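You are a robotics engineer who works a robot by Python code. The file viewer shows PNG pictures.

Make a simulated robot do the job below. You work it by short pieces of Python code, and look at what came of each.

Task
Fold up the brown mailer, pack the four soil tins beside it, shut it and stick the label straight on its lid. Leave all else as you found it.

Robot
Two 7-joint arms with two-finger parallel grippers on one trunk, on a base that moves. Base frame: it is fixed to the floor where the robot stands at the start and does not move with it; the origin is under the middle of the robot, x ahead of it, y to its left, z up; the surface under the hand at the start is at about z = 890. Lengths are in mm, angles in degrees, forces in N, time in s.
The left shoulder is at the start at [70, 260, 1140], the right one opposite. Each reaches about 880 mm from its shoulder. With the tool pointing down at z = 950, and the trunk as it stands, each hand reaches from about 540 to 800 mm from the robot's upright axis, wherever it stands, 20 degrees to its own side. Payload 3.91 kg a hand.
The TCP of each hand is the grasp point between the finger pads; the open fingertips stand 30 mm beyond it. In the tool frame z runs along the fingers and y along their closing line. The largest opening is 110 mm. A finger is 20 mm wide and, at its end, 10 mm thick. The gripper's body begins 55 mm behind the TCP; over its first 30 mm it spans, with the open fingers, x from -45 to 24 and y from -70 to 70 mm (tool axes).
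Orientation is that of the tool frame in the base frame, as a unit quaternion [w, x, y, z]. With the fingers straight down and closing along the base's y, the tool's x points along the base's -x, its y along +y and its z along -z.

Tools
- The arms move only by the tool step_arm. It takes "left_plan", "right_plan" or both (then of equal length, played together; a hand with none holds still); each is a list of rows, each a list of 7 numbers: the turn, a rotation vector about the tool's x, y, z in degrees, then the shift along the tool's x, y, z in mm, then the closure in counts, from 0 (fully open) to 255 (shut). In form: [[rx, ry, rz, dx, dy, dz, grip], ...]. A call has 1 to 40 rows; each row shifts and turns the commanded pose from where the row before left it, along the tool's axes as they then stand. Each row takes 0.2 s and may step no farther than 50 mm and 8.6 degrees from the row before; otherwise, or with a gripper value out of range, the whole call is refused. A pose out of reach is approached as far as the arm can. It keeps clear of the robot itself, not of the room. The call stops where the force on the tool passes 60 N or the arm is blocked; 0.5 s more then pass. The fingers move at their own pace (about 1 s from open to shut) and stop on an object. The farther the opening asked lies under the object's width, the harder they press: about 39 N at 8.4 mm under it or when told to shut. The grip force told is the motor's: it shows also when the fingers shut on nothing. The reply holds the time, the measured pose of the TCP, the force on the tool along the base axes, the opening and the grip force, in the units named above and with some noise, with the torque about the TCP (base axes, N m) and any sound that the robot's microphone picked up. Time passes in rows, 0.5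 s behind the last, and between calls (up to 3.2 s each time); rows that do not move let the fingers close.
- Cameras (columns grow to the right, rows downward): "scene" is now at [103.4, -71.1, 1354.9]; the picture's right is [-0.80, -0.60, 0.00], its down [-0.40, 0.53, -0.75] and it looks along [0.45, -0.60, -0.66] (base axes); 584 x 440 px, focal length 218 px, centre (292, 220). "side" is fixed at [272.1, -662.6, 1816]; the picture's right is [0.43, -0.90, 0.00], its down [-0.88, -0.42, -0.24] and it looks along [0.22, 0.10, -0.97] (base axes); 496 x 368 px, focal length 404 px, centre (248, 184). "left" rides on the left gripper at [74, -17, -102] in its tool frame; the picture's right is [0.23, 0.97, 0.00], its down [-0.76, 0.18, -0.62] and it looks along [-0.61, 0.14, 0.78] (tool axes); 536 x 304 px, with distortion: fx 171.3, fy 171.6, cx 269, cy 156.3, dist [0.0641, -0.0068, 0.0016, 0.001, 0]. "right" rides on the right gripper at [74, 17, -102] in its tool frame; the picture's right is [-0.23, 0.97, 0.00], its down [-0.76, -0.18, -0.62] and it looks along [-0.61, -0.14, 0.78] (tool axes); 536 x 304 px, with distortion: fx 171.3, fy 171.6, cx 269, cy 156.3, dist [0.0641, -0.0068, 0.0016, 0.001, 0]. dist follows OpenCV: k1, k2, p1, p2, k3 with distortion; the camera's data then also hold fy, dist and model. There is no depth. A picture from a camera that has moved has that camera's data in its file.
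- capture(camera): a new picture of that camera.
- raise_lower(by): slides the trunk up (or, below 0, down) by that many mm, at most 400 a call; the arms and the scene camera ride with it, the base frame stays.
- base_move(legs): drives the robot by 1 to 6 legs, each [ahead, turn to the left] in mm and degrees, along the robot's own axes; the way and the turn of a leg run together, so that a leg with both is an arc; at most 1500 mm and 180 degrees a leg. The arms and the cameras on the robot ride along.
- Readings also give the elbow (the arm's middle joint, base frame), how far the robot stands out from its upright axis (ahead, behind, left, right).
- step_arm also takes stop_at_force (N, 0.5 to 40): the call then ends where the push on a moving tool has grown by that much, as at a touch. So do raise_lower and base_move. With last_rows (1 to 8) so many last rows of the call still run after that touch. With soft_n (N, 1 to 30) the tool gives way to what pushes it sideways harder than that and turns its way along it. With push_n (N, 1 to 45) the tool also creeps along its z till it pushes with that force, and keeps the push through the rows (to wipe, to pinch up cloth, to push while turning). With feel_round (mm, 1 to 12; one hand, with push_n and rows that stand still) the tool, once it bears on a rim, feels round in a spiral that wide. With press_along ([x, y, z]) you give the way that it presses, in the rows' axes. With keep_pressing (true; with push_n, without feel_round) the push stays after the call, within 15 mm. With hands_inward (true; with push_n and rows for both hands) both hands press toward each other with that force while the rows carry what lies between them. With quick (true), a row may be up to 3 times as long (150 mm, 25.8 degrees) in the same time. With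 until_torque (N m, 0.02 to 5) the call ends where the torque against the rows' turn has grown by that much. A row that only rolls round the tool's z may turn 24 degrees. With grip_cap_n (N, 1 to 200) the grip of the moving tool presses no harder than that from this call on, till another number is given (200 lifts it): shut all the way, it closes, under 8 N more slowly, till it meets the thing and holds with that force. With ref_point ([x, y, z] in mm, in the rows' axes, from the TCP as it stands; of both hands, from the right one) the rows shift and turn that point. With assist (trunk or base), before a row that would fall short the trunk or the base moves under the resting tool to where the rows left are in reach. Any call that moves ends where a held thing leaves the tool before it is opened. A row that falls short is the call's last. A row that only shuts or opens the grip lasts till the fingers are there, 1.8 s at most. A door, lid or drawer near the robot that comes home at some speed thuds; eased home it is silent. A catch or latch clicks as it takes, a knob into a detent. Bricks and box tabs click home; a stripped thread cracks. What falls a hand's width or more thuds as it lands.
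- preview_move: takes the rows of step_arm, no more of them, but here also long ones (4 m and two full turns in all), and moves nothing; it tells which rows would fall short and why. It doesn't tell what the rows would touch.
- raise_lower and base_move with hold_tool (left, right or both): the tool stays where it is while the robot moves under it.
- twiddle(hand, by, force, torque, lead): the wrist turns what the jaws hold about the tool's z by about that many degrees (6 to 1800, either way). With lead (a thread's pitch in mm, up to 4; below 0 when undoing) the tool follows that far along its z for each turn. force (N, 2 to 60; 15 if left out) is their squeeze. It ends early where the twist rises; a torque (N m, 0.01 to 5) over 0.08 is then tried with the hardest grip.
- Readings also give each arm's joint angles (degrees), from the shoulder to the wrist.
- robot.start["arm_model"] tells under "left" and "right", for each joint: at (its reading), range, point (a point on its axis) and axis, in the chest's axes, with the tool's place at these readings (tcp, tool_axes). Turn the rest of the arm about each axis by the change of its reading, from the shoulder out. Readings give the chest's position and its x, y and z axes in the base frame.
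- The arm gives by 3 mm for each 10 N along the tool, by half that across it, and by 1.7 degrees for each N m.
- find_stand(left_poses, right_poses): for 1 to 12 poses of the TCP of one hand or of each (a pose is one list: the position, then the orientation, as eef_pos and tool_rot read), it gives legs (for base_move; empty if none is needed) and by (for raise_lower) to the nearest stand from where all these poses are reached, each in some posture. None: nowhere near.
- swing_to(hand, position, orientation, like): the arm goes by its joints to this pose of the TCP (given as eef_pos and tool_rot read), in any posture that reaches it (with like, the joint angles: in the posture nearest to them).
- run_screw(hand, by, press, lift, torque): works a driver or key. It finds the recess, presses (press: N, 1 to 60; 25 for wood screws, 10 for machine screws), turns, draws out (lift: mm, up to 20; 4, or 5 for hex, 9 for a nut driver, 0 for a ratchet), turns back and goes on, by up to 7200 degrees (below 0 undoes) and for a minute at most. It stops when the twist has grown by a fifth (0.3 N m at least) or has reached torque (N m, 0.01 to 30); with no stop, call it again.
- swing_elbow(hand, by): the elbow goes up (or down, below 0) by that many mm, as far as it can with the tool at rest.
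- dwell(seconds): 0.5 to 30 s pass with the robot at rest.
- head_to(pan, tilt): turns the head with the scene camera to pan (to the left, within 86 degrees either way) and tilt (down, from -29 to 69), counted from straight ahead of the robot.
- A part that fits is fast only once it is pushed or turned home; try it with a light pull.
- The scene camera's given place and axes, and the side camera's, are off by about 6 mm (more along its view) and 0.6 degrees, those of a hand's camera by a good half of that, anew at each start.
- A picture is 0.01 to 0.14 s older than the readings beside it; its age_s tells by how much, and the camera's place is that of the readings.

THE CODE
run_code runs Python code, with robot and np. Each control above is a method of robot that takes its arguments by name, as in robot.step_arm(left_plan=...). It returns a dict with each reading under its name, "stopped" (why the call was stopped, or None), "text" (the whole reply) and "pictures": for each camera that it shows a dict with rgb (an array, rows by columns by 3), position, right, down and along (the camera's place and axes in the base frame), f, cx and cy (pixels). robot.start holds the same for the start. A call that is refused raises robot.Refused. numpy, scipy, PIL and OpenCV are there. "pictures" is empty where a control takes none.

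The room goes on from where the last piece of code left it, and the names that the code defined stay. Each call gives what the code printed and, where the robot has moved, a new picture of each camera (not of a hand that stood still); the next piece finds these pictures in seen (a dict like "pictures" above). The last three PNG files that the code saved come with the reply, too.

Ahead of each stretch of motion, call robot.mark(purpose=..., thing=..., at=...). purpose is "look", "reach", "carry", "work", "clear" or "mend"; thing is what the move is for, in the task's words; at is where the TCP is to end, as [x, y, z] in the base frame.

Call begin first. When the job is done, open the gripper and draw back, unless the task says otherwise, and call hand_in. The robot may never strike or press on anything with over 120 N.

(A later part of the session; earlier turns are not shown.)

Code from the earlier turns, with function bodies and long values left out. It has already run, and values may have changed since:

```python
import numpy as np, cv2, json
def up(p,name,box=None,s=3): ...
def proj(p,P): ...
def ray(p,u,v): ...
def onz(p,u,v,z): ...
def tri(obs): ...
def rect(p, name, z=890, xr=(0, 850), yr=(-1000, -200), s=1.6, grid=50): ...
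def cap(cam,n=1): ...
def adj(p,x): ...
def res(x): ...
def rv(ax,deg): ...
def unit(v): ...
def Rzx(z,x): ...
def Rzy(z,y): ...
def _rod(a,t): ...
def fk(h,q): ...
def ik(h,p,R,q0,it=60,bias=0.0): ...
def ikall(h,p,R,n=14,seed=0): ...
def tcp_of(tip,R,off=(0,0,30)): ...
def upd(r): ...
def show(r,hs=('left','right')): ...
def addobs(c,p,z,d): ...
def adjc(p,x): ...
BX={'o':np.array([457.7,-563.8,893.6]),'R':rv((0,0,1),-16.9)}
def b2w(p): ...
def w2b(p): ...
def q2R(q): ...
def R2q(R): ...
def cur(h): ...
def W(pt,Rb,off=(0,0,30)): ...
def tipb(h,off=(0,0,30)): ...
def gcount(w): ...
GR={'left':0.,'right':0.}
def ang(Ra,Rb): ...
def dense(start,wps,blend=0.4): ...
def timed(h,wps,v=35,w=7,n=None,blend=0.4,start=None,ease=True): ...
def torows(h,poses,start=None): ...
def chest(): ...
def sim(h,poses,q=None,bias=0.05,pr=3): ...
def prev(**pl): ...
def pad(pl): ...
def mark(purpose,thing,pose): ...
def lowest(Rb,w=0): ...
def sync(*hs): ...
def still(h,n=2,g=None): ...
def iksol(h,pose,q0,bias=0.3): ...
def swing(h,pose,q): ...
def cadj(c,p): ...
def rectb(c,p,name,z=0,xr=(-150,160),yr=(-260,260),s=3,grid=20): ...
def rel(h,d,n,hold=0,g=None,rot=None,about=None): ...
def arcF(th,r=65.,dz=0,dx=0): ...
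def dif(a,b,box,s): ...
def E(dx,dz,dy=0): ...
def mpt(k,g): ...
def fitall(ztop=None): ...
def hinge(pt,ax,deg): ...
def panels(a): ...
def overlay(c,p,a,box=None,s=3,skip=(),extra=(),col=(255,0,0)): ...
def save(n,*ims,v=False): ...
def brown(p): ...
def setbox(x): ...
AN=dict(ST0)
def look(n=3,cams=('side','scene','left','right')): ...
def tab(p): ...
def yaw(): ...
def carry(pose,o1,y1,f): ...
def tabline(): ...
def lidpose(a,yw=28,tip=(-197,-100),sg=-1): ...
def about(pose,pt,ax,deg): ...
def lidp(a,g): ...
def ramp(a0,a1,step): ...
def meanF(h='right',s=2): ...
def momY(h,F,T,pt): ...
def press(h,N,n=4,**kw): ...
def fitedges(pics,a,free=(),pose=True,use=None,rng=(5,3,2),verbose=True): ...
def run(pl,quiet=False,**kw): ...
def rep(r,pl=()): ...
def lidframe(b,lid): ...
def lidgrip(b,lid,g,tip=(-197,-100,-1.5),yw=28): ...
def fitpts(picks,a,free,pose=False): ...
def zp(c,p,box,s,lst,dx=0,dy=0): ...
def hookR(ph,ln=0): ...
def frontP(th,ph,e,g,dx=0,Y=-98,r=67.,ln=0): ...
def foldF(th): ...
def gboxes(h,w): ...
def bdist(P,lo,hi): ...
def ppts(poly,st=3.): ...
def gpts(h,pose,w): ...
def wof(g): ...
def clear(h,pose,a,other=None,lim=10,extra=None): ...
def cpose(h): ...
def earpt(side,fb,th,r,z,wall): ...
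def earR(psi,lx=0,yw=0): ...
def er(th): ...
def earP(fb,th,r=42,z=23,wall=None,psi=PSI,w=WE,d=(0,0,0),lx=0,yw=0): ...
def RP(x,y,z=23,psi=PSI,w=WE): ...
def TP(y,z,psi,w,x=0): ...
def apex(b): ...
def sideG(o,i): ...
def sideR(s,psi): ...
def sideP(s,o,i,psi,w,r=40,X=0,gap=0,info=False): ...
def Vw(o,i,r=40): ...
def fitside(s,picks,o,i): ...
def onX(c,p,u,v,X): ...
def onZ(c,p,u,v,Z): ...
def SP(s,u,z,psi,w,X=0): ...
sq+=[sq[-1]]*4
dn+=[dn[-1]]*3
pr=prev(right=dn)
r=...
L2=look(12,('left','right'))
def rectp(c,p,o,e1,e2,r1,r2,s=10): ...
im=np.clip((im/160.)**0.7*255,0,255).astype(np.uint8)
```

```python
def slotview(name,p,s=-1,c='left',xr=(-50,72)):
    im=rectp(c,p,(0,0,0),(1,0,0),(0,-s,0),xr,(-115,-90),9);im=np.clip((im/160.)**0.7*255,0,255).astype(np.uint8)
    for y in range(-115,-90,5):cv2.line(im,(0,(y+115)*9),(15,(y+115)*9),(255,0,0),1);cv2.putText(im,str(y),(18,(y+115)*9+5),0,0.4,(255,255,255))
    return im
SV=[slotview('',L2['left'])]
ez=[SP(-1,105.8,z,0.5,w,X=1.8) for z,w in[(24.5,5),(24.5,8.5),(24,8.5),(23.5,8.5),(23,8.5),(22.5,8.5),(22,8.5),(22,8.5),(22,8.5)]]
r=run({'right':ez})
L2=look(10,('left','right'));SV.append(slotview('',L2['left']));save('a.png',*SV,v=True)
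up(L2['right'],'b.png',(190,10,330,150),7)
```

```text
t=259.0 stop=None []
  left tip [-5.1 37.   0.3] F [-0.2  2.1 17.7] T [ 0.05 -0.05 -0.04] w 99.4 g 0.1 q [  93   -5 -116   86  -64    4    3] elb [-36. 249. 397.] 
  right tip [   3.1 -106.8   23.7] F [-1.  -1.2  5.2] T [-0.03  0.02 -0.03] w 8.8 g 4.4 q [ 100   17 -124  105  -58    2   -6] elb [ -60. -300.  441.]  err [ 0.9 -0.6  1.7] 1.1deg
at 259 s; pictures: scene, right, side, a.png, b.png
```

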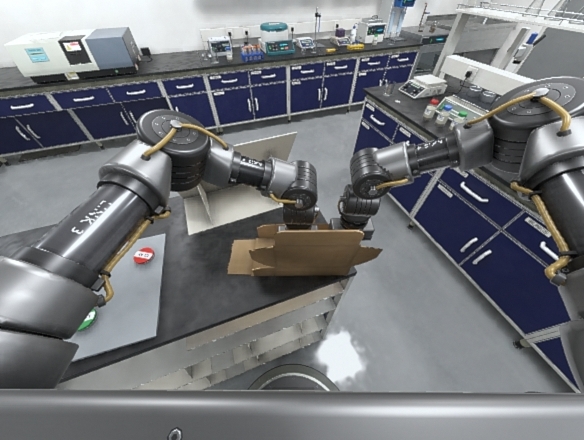

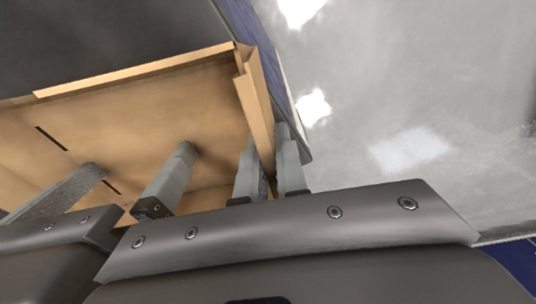

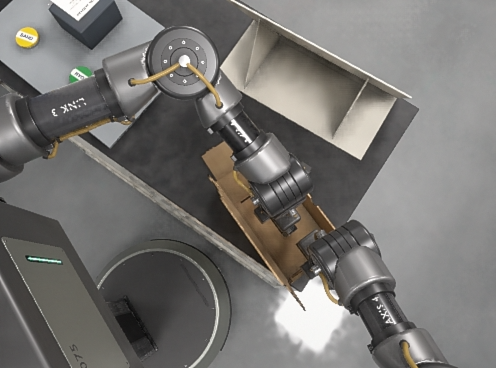

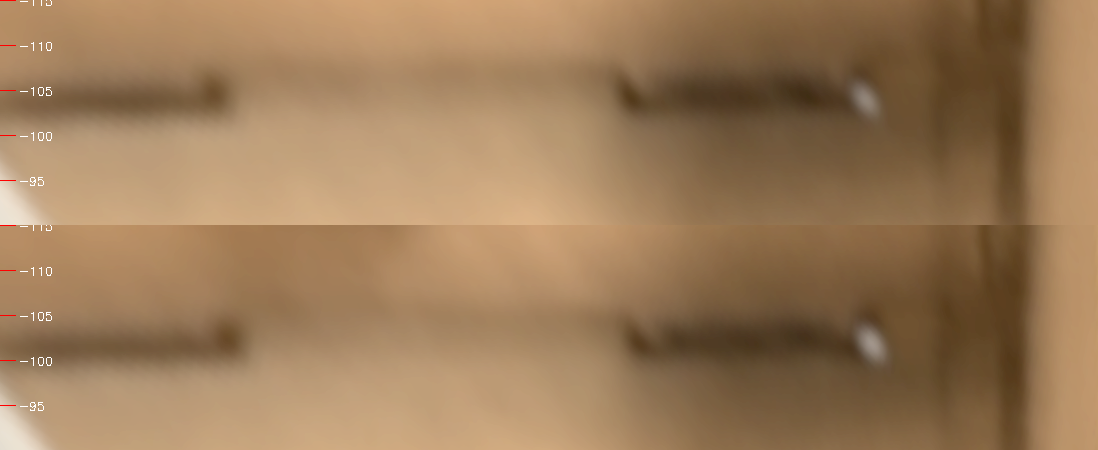

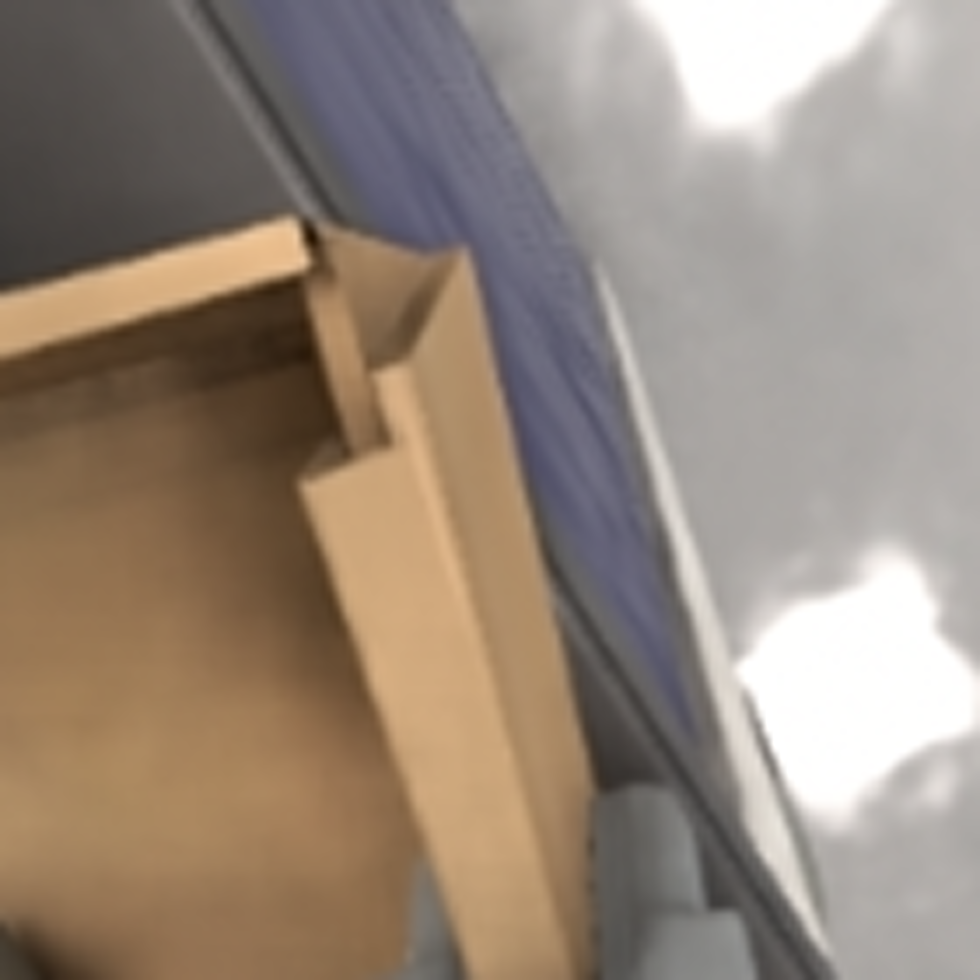

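```python
def LP(s,u,z,lam,w,X,psi=0): return W((X,s*u,z),rv((0,1,0),lam)@sideR(s,psi))+(gcount(w),)
print(LP(-1,106,25,38,8.5,-35)[1].round(2), (BX['R'].T@LP(-1,106,25,38,8.5,-35)[1]).round(2))
ln=[LP(-1,106.2,z,l,8.5,x,0.5) for l,z,x in zip(np.linspace(0,38,11)[1:],np.linspace(24,25,10),np.linspace(2,-35,11)[1:])]
dn=[LP(-1,106.2,z,38,8.5,-35,0.5) for z in np.linspace(23,7,9)]
sim('right',ln+dn,pr=3);prev(right=ln+dn)
for ps in ln[::3]+dn[4:5]:print(clear('right',ps,dict(AN,f=80,b=80,oR=90,iR=180),cpose('left'),10))
```

```text
[[ 0.69 -0.48 -0.54]
 [-0.38 -0.88  0.29]
 [-0.62  0.   -0.79]] [[ 0.79  0.   -0.62]
 [ 0.   -1.    0.  ]
 [-0.62  0.   -0.79]]
0 [  99   17 -122  101  -60    7   -9] err 0.0 marg 24 elbow [ -61. -299.  436.] wr [   9. -107.  321.]
3 [  96   15 -120   91  -66   20  -17] err 0.0 marg 18 elbow [ -57. -286.  420.] wr [  39. -101.  314.]
6 [  95   11 -123   80  -70   34  -25] err 0.0 marg 14 elbow [ -51. -259.  408.] wr [ 68. -90. 296.]
9 [  93    4 -132   68  -74   52  -36] err 0.0 marg 10 elbow [ -46. -213.  394.] wr [ 91. -73. 267.]
12 [  93    3 -133   67  -72   52  -35] err 0.0 marg 12 elbow [ -46. -211.  391.] wr [ 91. -74. 261.]
15 [  92    3 -133   67  -71   52  -35] err 0.0 marg 13 elbow [ -46. -210.  387.] wr [ 91. -74. 255.]
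18 [  92    3 -134   66  -71   52  -35] err 0.0 marg 13 elbow [ -46. -208.  383.] wr [ 91. -73. 249.]
every row is in reach
['eFR/f- 2', 'eBR/f- 2', 'oR/k- 4', 'iR/k- -1', 'hand/body 8']
['eFR/k- 5', 'eBR/f- 2', 'oR/k- 4', 'iR/k- -1', 'hand/body 8']
['eFR/k- 7', 'eBR/f- 2', 'oR/k- 4', 'iR/k- -1', 'hand/body 8']
['eFR/k- 6', 'eBR/k- 2', 'oR/k- 3', 'iR/k- -2', 'hand/body 8']
['base/f- 9', 'f/cam 4', 'eFR/body -0', 'eBR/k- 2', 'oR/body -1', 'iR/body -2', 'hand/body 8']
at 259 s; pictures: scene, side
```

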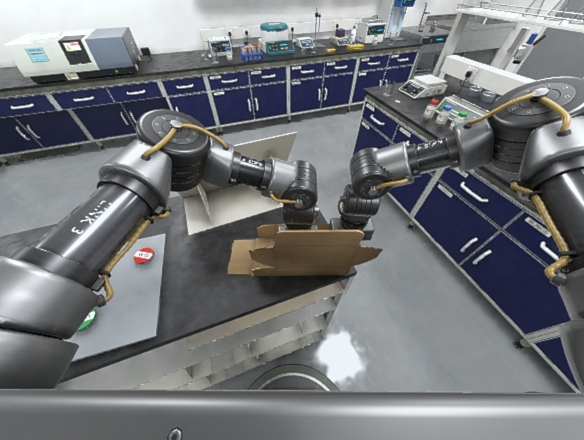

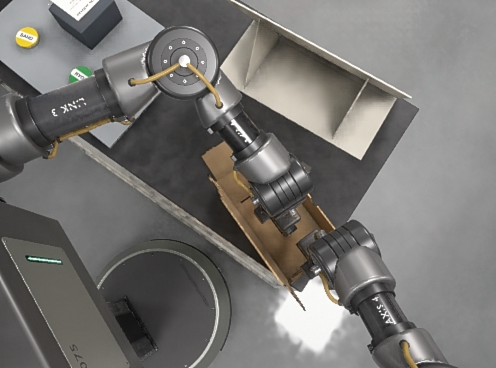

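```python
mark('work','right side wall of the brown mailer',dn[-1])
r=run({'right':ln+[ln[-1]]},stop_at_force=12)
if not r['stopped']:
    r=run({'right':dn+[dn[-1]]*2},stop_at_force=20)
L2=look(8,('left','right'));SV.append(slotview('',L2['left']));save('a.png',*SV,v=True)
up(L2['right'],'b.png',(170,20,400,230),4)
up(L2['left'],'c.png',(356,60,536,304),4)
```

```text
t=261.8 stop=stopped in row 11 (right hand): the force on the tool changed by as much as was asked; the commanded pose now lies on the row's line, as far along as the tool got []
  left tip [-7.4 38.   1.7] F [-2.3  0.5 16.3] T [ 0.05  0.06 -0.09] w 99.4 g 0.1 q [  93   -5 -116   86  -64    5    3] elb [-41. 246. 398.] 
  right tip [ -28.7 -106.4   26.6] F [-1.5 -0.4 -2. ] T [ 0.03  0.01 -0.15] w 9.4 g 5.2 q [  95    6 -131   73  -68   48  -29] elb [ -40. -227.  409.]  err [ 4.7 -0.5  2.7] 3.8deg
at 262 s; pictures: scene, right, side, a.png, b.png, c.png
```

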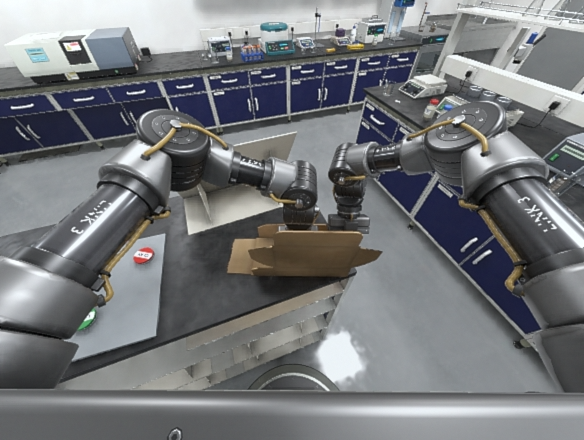

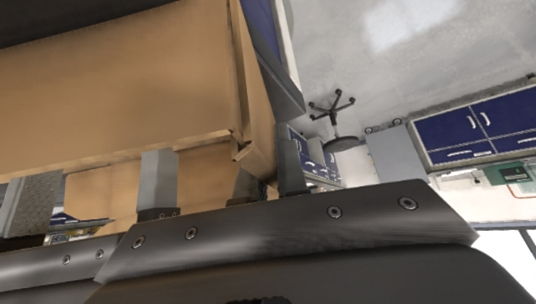

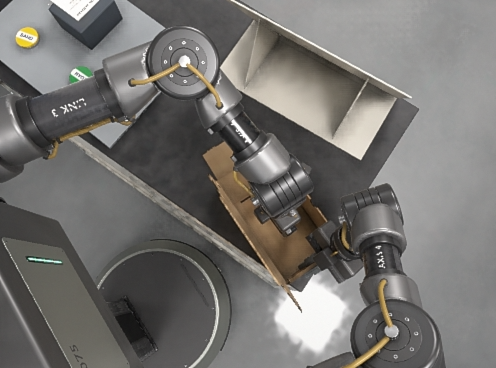

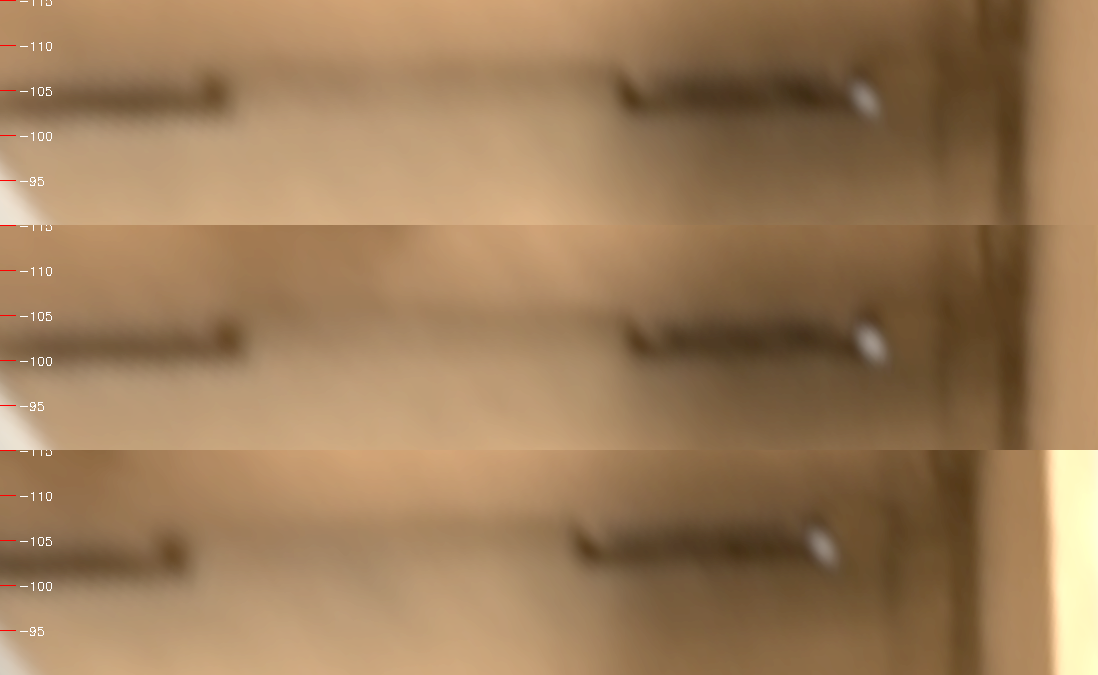

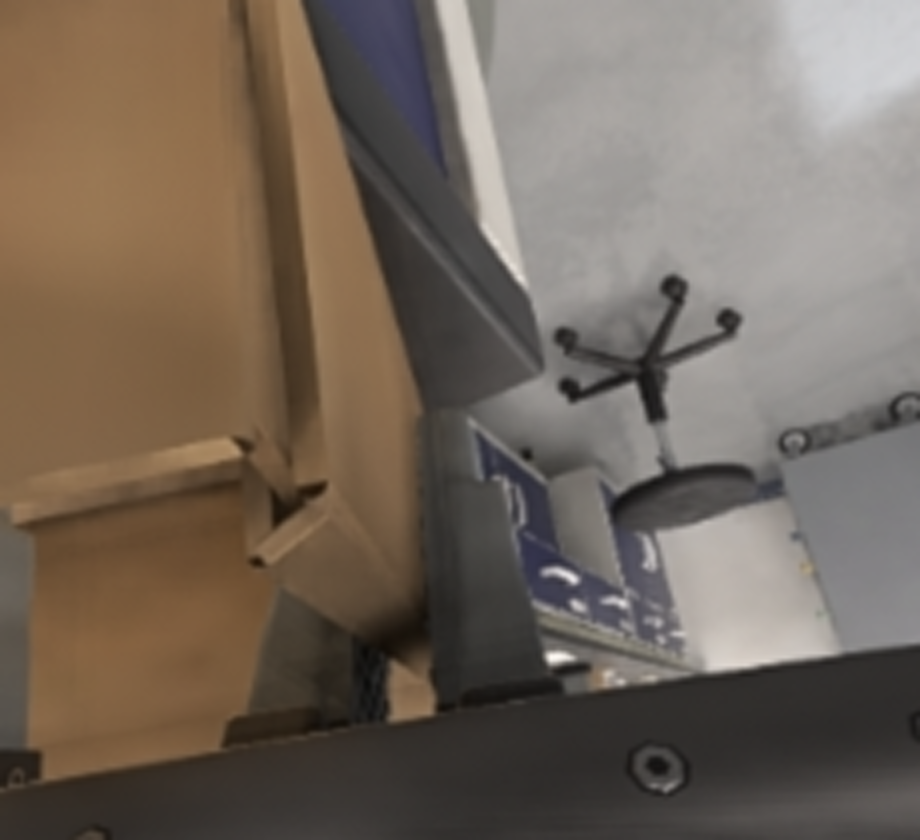

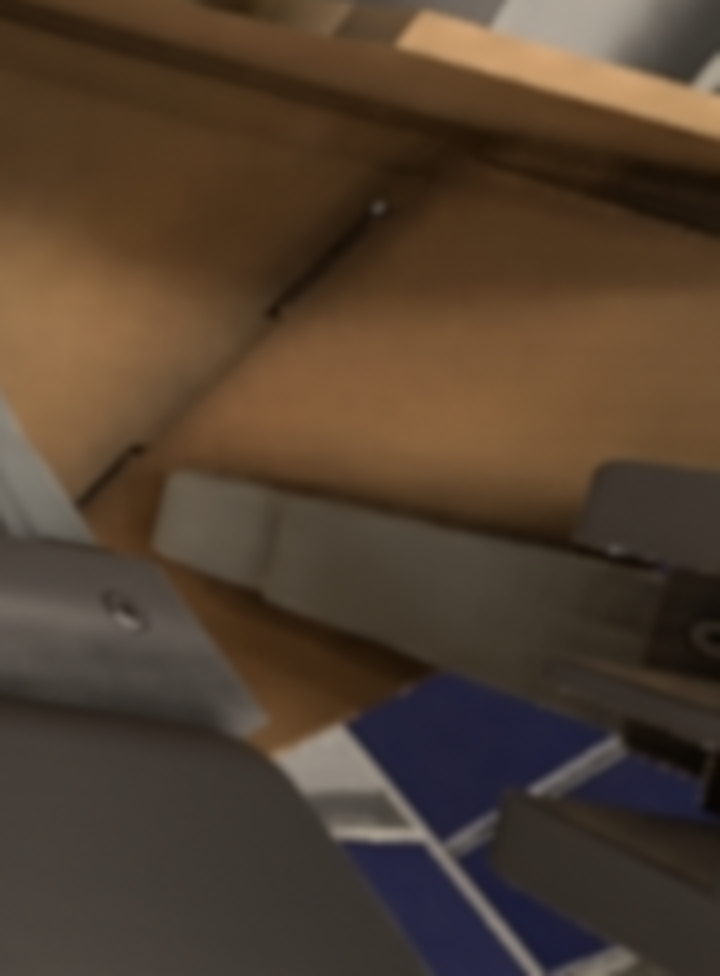

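```python
L=look(4)
AN.update(f=80,b=80,oR=90,iR=180,lid=2)
x,a=fitedges({'side':L['side'],'scene':L['scene'],'left':L['left']},AN,free=('f','b','lid'),use=('iL','oL','f','eFL','tuck','dL','dR','eBL'))
save('a.png',overlay('right',L['right'],a,s=2),overlay('left',L['left'],a,s=2),v=True)
save('b.png',overlay('side',L['side'],a,(190,120,370,325),s=5))
print((BX['R'].T@cur('right')[1]).round(3))
```

```text
pose [ 422.74 -681.32  -30.04] {'f': 79.9, 'b': 73.1, 'lid': 13.1} n [('side', 185), ('scene', 119), ('left', 6)] med 0.87
[[ 0.825 -0.025 -0.565]
 [-0.017 -1.     0.019]
 [-0.565 -0.006 -0.825]]
at 262 s; pictures: a.png, b.png
```

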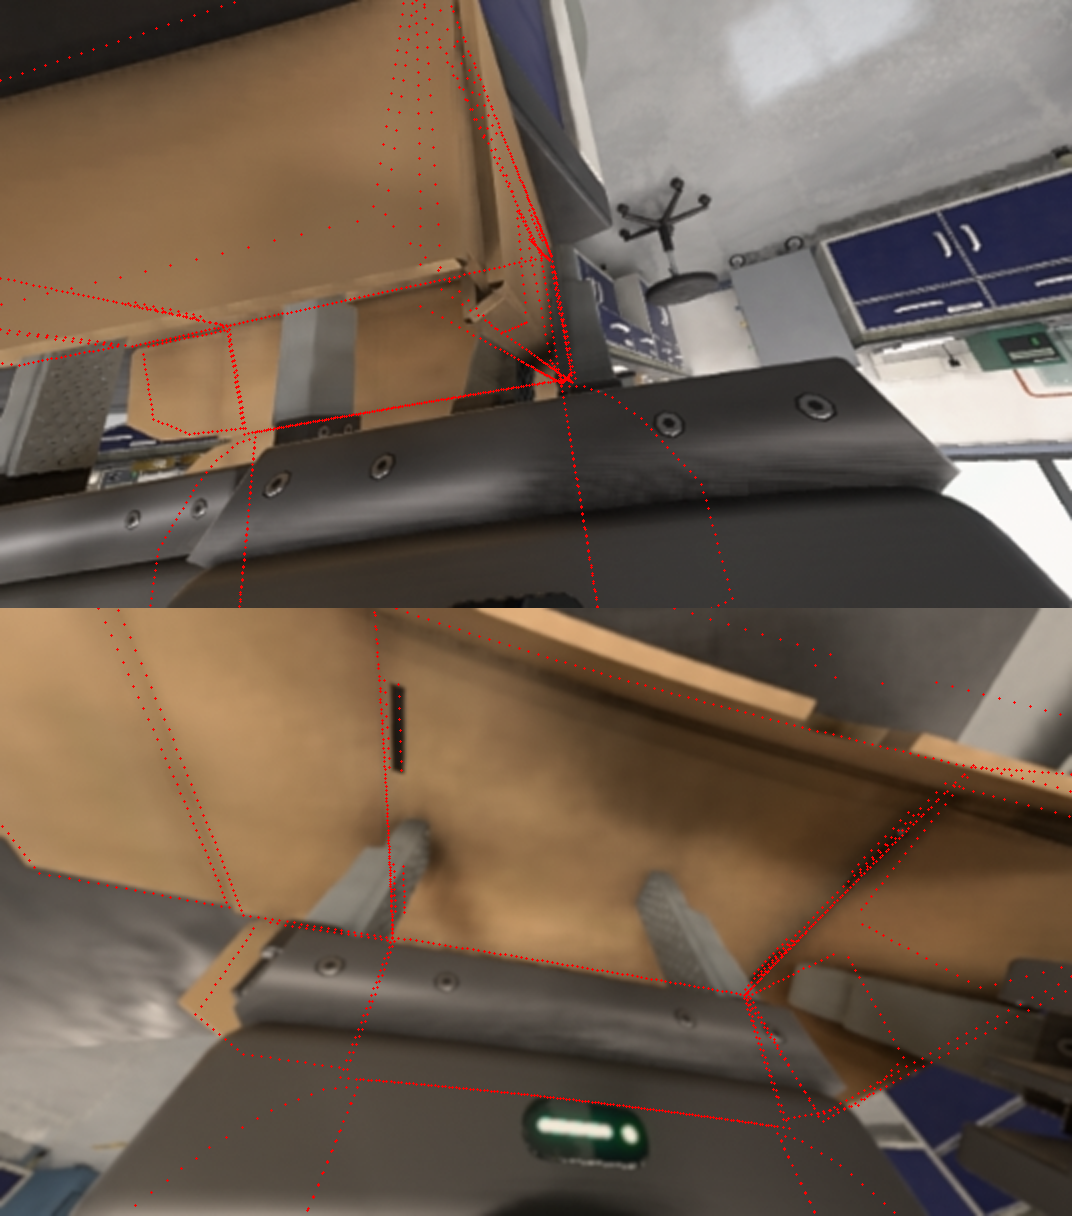

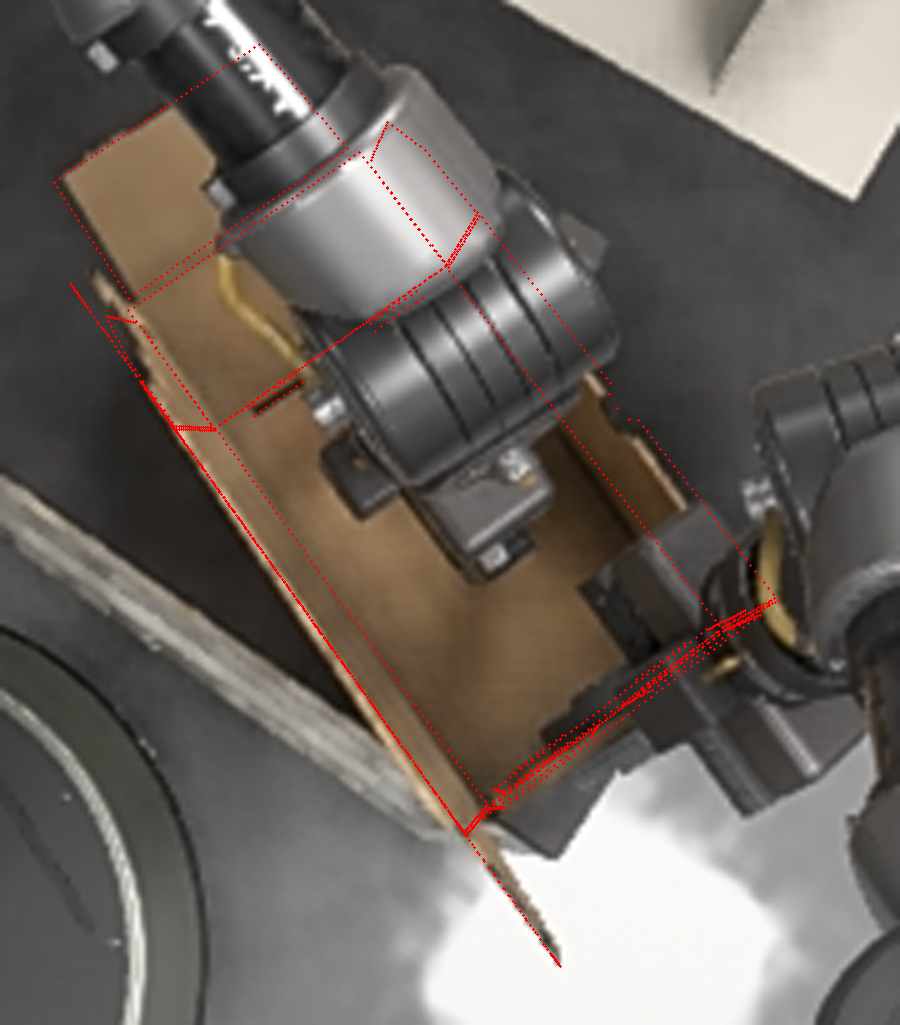

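```python
old=np.r_[BX['o'][:2],yaw()]
setbox(x)
a=dict(AN,f=89,b=82,lid=4)
x,a=fitedges({'side':L['side'],'scene':L['scene'],'left':L['left'],'right':L['right']},a,free=('f','b','lid'),use=('iL','oL','f','eFL','tuck','dL','dR','eBL'),rng=(3,2,1.5))
setbox(x);AN.update(a)
r=robot.dwell(seconds=0.5);upd(r);rep(r)
save('a.png',overlay('right',L['right'],a,s=2),overlay('left',L['left'],a,s=2),v=True)
save('b.png',overlay('side',L['side'],a,(190,120,370,325),s=5))
print((BX['R'].T@cur('right')[1]).round(3))
print(clear('right',cur('right')+(GR['right'],),AN,cur('left')+(GR['left'],),20))
```

```text
pose [ 423.09 -681.38  -30.33] {'f': 82.4, 'b': 83.8, 'lid': -0.1} n [('side', 46), ('scene', 134), ('left', 8), ('right', 31)] med 0.52
t=262.3 stop=None []
  left tip [-5.6 38.4  1.6] F [-1.6  1.8 16.3] T [ 0.01  0.08 -0.1 ] w 99.4 g 0.0 q [  93   -5 -116   86  -64    5    3] elb [-46. 246. 398.] 
  right tip [ -22.3 -106.5   26.6] F [-1.1 -1.1 -2.9] T [ 0.03  0.02 -0.15] w 9.3 g 5.2 q [  95    6 -131   73  -68   48  -29] elb [ -30. -227.  409.] 
[[ 0.825  0.009 -0.565]
 [ 0.01  -1.    -0.002]
 [-0.565 -0.004 -0.825]]
['eFR/k- 2', 'eBR/f- 2', 'oR/f- 4', 'iR/f- -1', 'hand/body 9']
at 262 s; pictures: scene, side, a.png, b.png
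```

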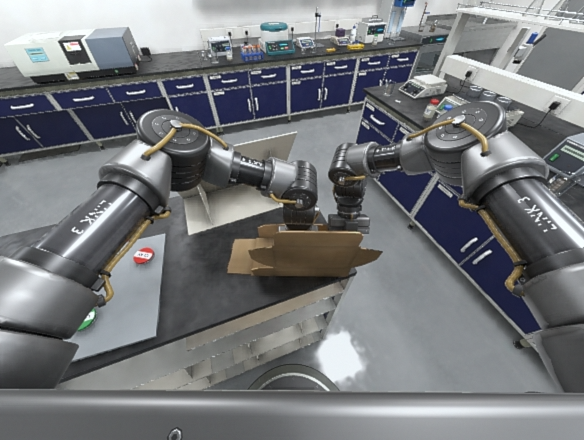

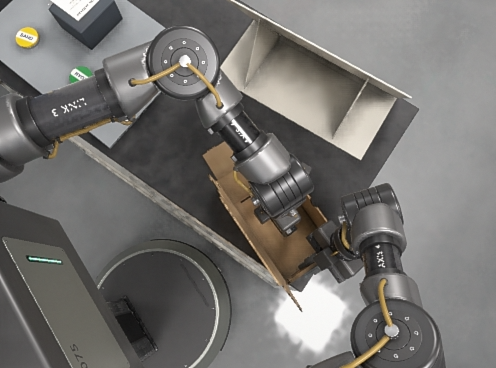

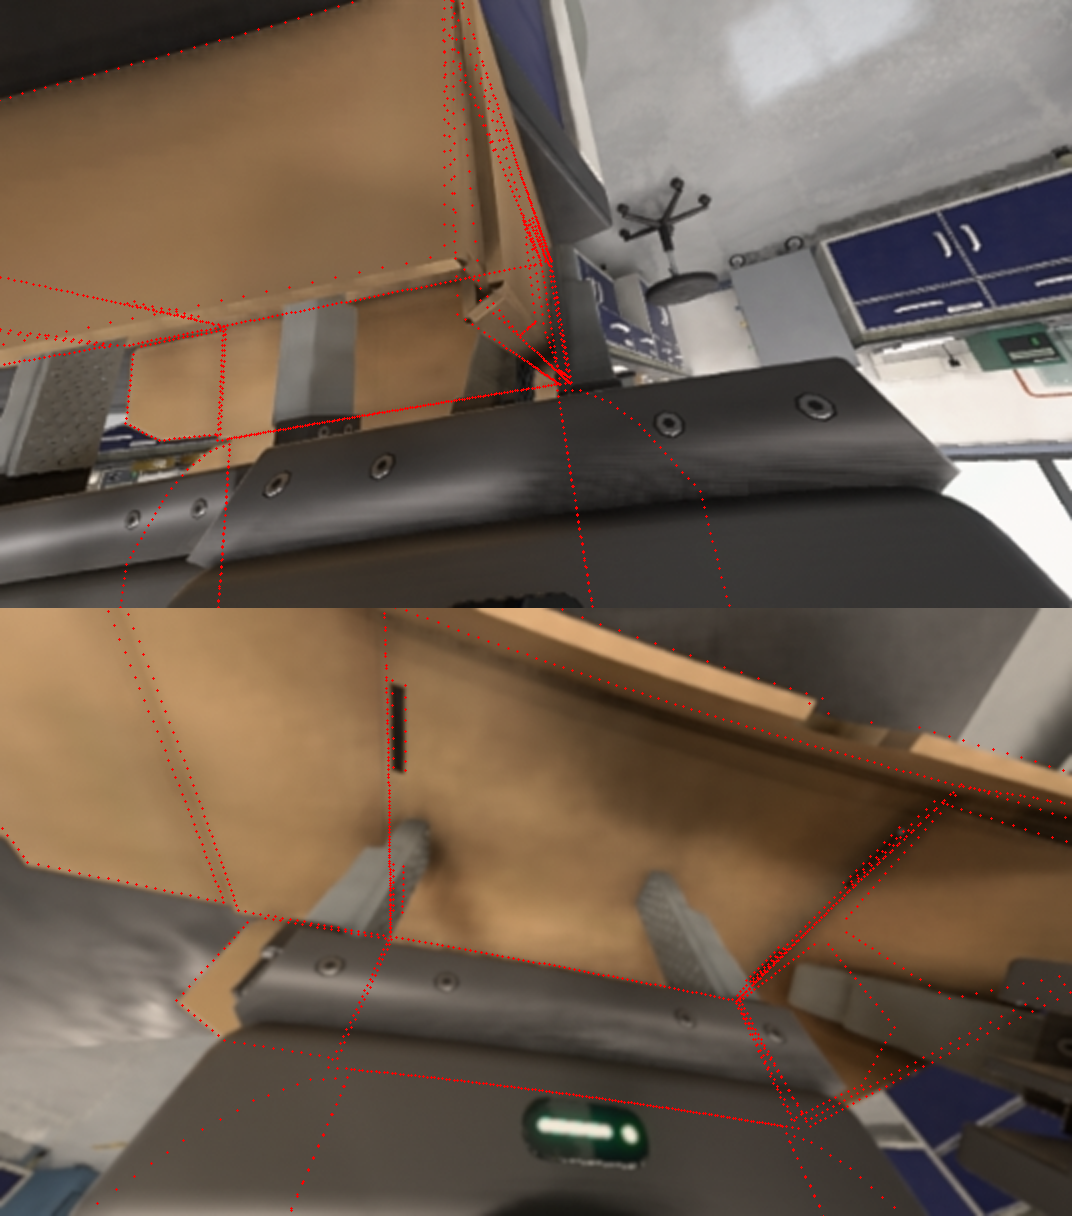

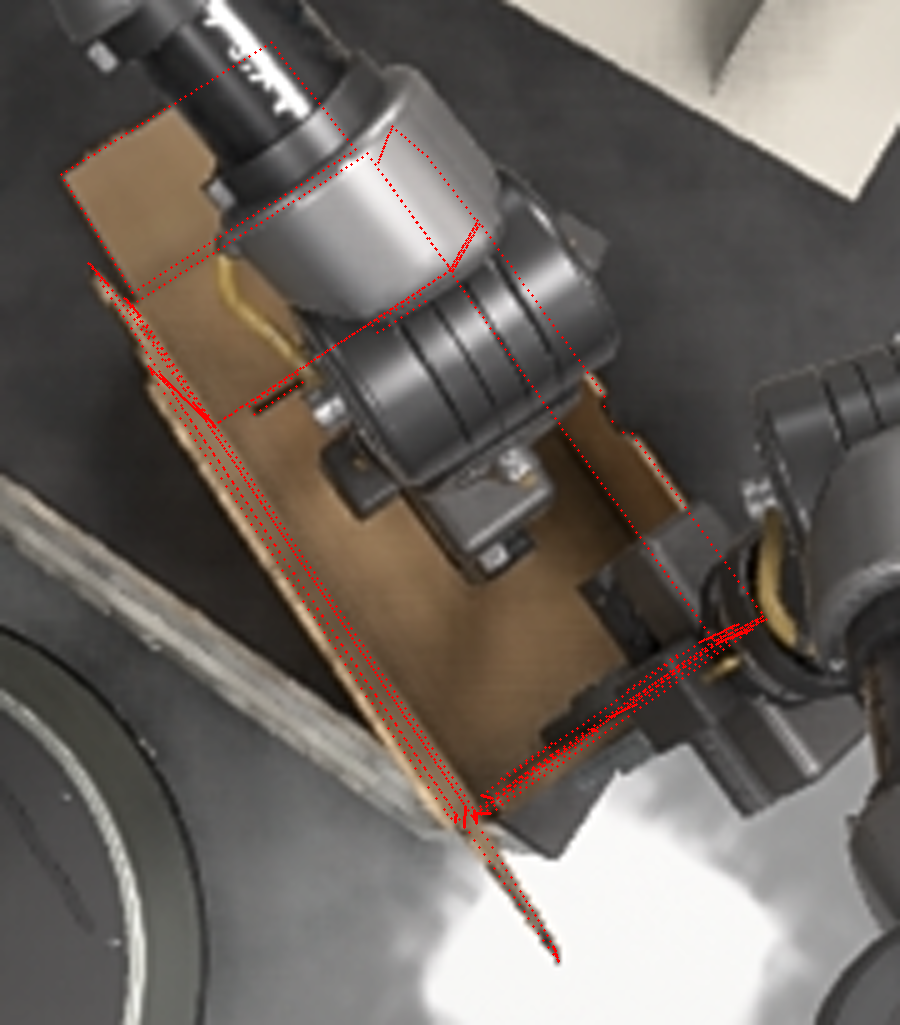

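```python
sync('right')
dn=rel('right',(0,0,-21),11,hold=2)
mark('work','right side wall of the brown mailer',dn[-1])
r=run({'right':dn},stop_at_force=24)
L2=look(8,('left','right'));SV.append(slotview('',L2['left']));save('a.png',*SV[-2:],v=True)
up(L2['right'],'b.png',(170,20,400,230),4)
```

```text
t=265.0 stop=None []
  left tip [-5.6 38.4  1.6] F [ 1.9 -0.7 17.5] T [ 0.03 -0.04 -0.12] w 99.4 g 0.1 q [  93   -5 -116   86  -64    4    3] elb [-42. 248. 399.] 
  right tip [ -19.1 -105.8   12. ] F [-2.4 -2.1 17.7] T [-0.04 -0.45 -0.08] w 9.4 g 5.9 q [  94    6 -131   71  -68   46  -29] elb [ -33. -227.  398.]  err [2.8 0.7 6.7] 0.9deg
at 265 s; pictures: scene, right, side, a.png, b.png
```

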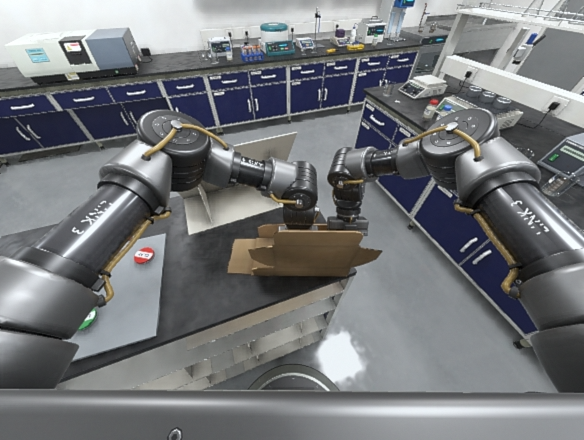

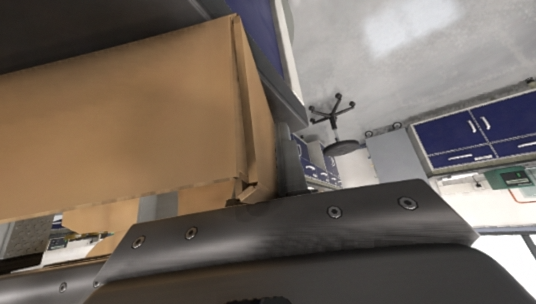

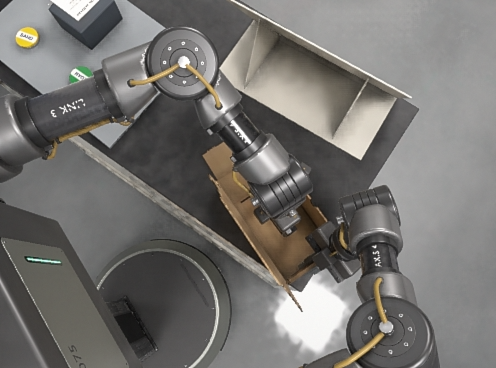

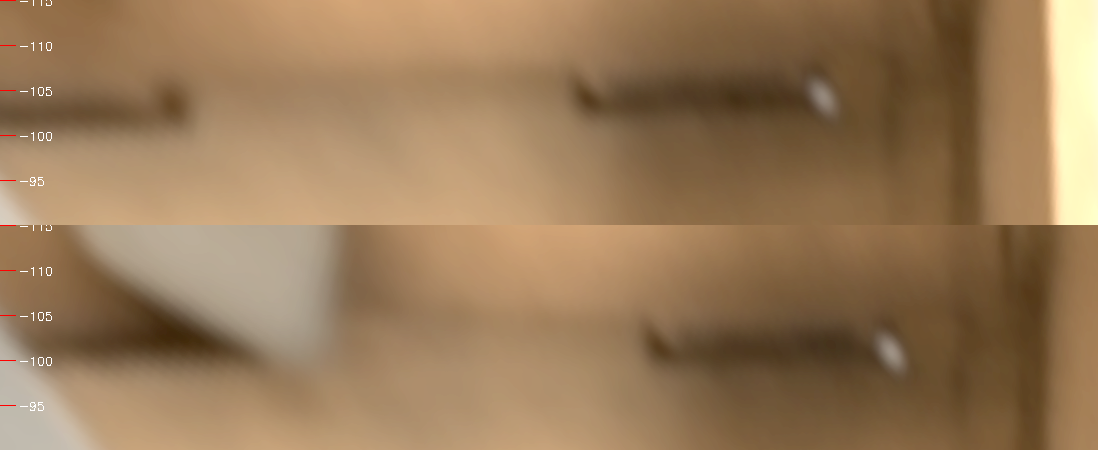

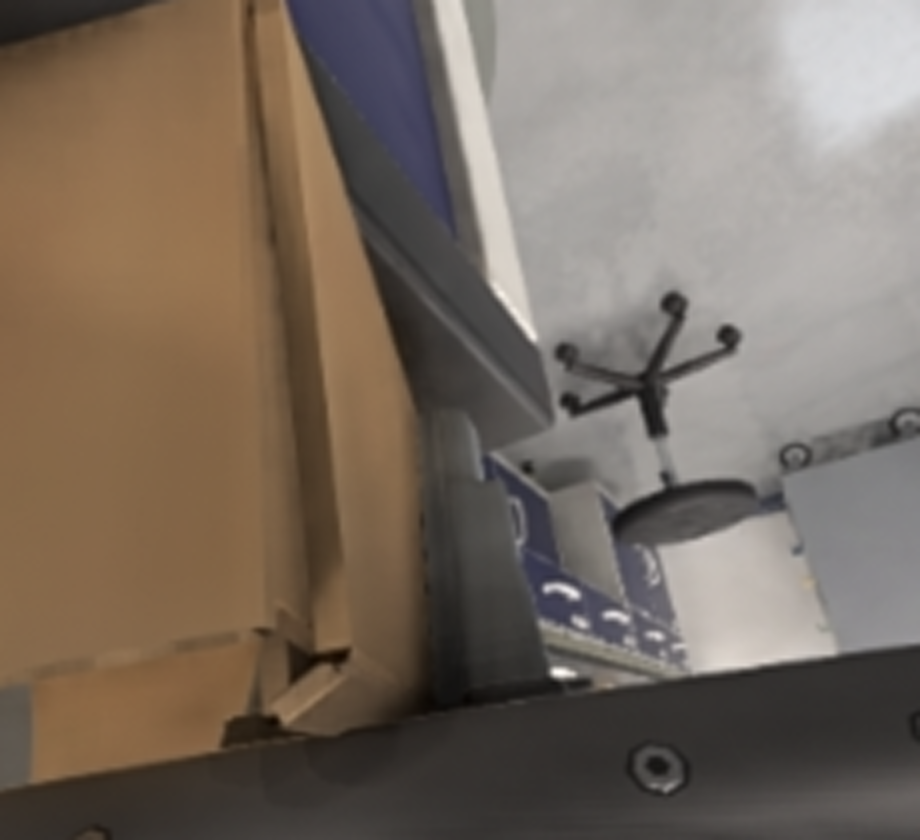

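```python
dn=rel('right',(0,0,-6.5),6,hold=4)
r=run({'right':dn},stop_at_force=20)
L2=look(8,('left','right'));SV.append(slotview('',L2['left']));save('a.png',*SV[-2:],v=True)
up(L2['right'],'b.png',(170,20,400,230),4)
```

```text
t=267.2 stop=None []
  left tip [-5.6 38.5  1.6] F [ 4.2 -0.8 17.7] T [ 0.06 -0.06 -0.18] w 99.4 g 0.1 q [  93   -5 -116   86  -64    4    3] elb [-40. 248. 396.] 
  right tip [ -17.2 -106.3    8.9] F [-4.4 -3.7 29.1] T [-0.1  -1.22  0.03] w 9.5 g 6.3 q [  93    6 -131   72  -67   44  -28] elb [ -34. -230.  395.]  err [ 4.   0.3 10.6] 2.5deg
at 267 s; pictures: scene, right, side, a.png, b.png
```

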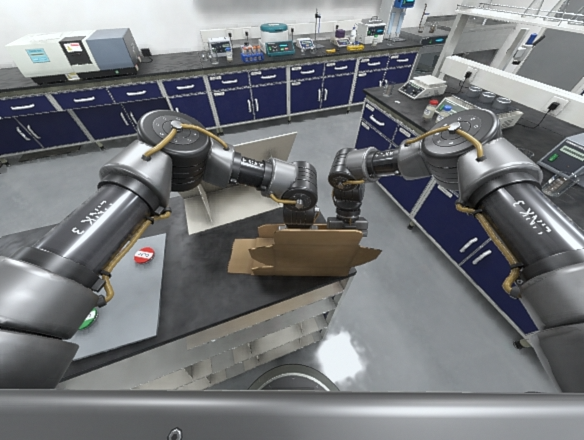

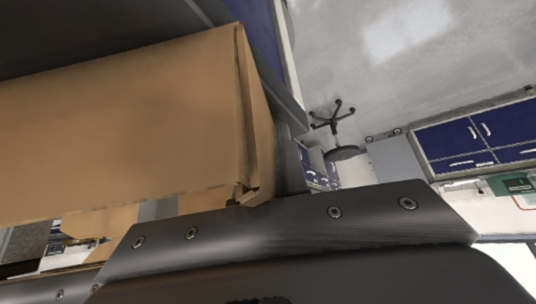

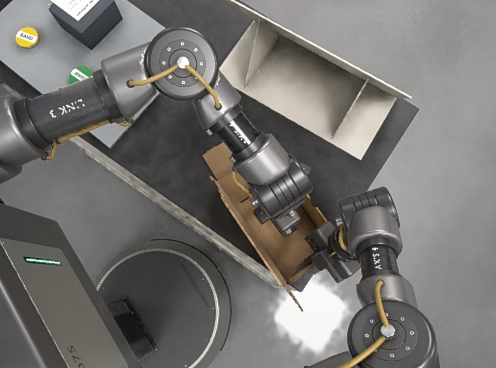

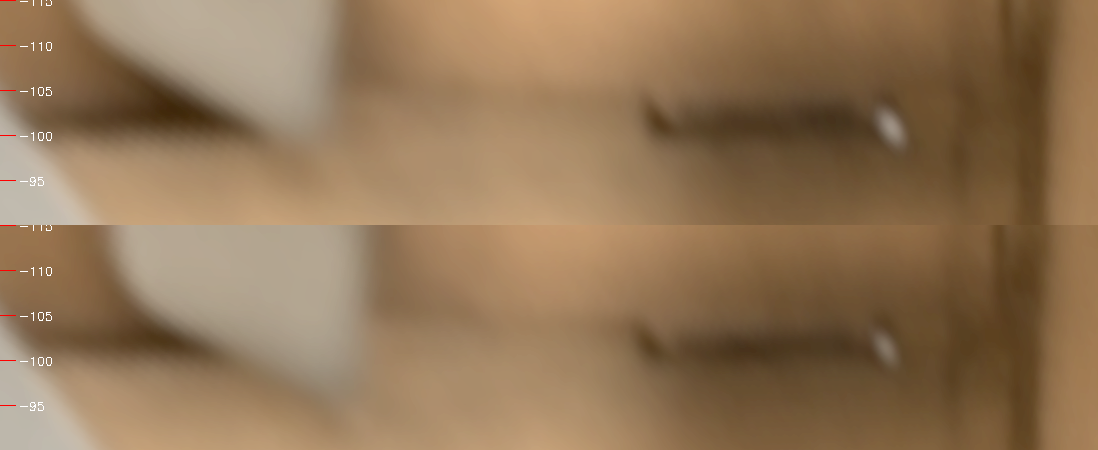

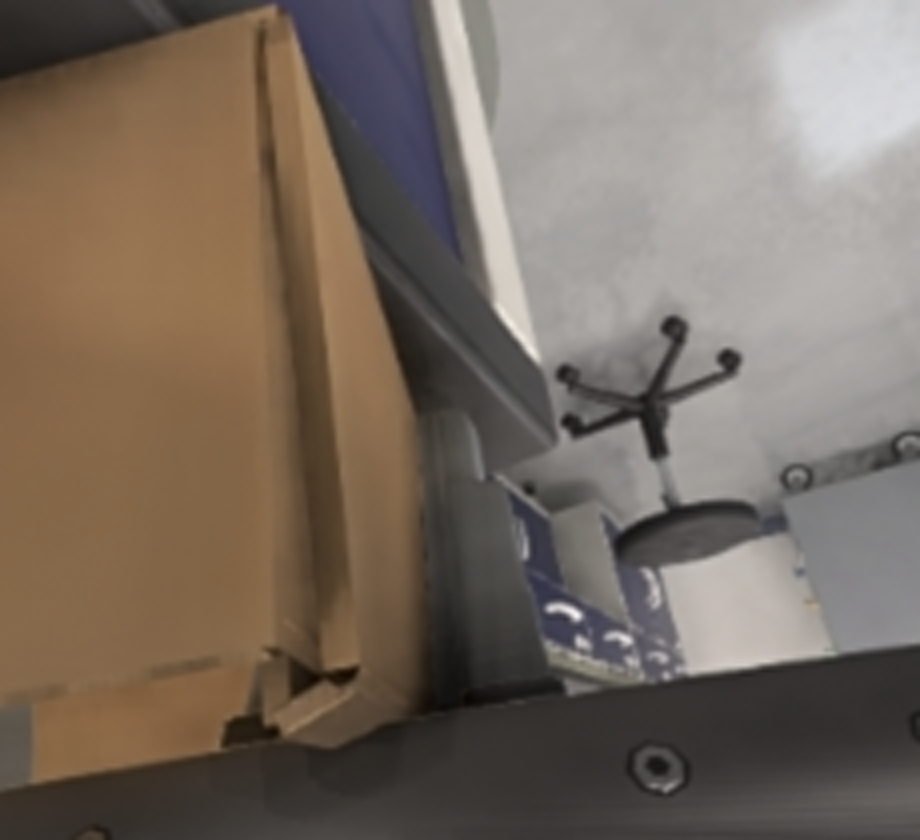

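```python
r=run({'right':still('right',5,gcount(11.7))})
L2=look(8,('left','right'));SV.append(slotview('',L2['left']));save('a.png',*SV[-2:],v=True)
up(L2['right'],'b.png',(170,20,400,230),4)
```

```text
t=269.5 stop=None ["right hand out of reach, approached as far as the arm can: row 1 (row 1: the arm can't take that pose from this posture; short by 0.0 mm and 4.0 degrees)"]
  left tip [-5.5 38.4  1.6] F [ 0.1  0.9 17.8] T [0.05 0.03 0.  ] w 99.3 g 0.1 q [  93   -5 -116   86  -64    4    3] elb [-44. 247. 399.] 
  right tip [ -13.6 -106.     9.9] F [-1.  -0.   1.4] T [ 0.04 -0.09 -0.01] w 11.4 g 0.3 q [  94    8 -129   75  -66   41  -26] elb [ -34. -242.  402.]  err [ 6.7  0.4 12.1] 4.4deg
at 270 s; pictures: scene, side, a.png, b.png
```

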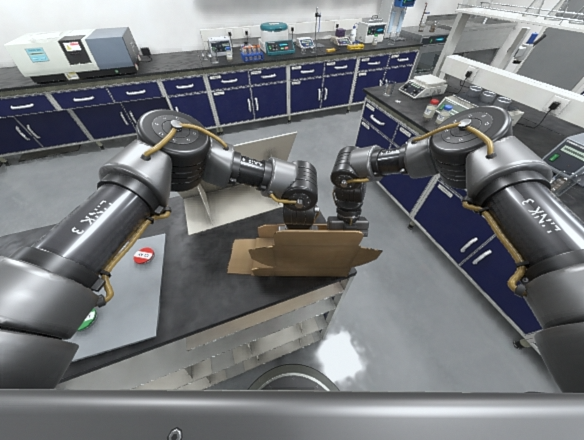

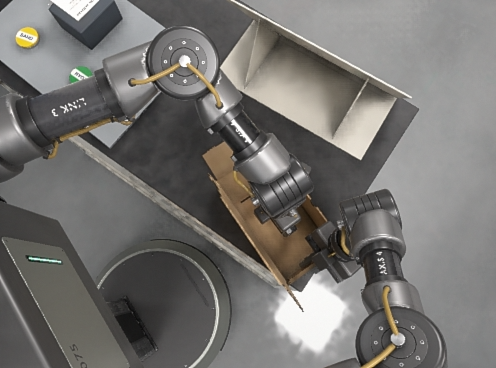

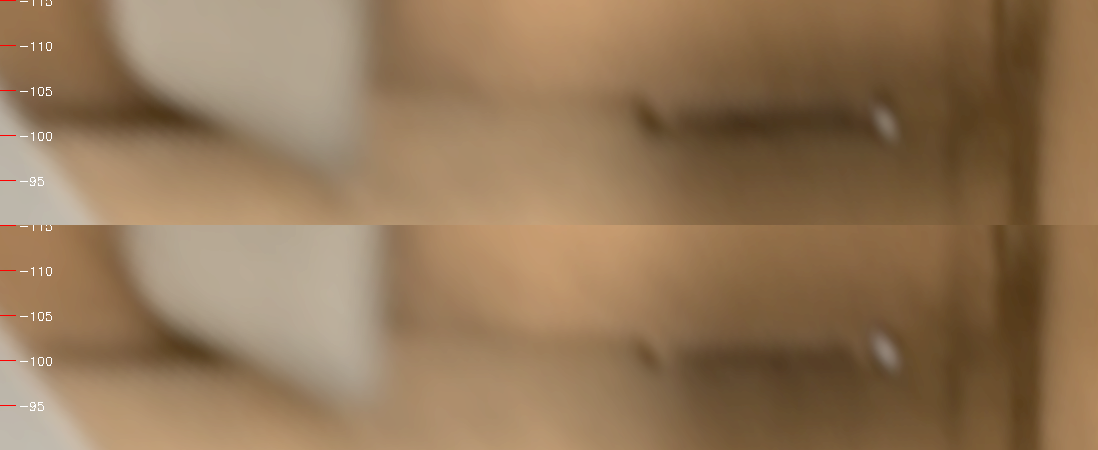

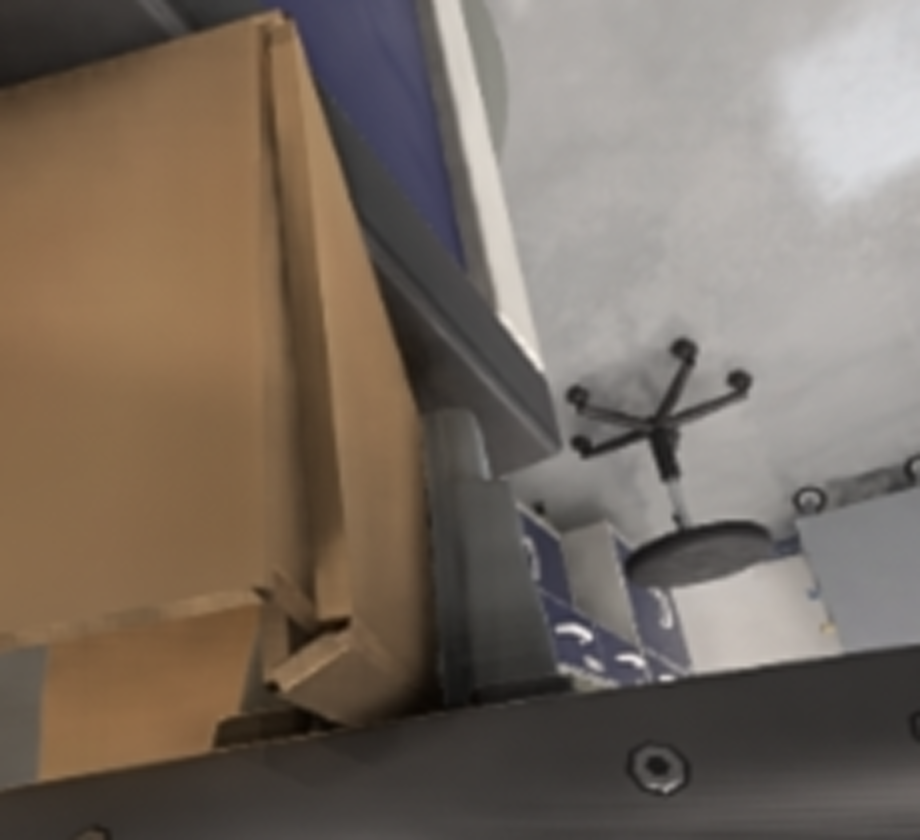

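```python
sync('right')
Rb=BX['R'].T@cur('right')[1];print(Rb.round(3),np.degrees(np.arcsin(-Rb[0,2])))
for n,j in enumerate(robot.start['arm_model']['right']['joints'] if 'joints' in robot.start['arm_model']['right'] else []):print(n,j['range'])
for lam,X in[(38,-30),(36,-30),(38,-40),(36,-40)]:
    pp=timed('right',[LP(-1,106,19,lam,11.7,X,0.3)],v=5,w=2,ease=False)+[LP(-1,106,z,lam,11.7,X,0.3) for z in(15,11,7,3)]
    print(lam,X,end=' ');prev(right=pp)
```

```text
[[ 0.866  0.004 -0.5  ]
 [ 0.007 -1.     0.003]
 [-0.5   -0.006 -0.866]] 29.981216548897358
38 -30 every row is in reach
36 -30 every row is in reach
38 -40 every row is in reach
36 -40 every row is in reach
at 270 s; pictures: scene, side
```

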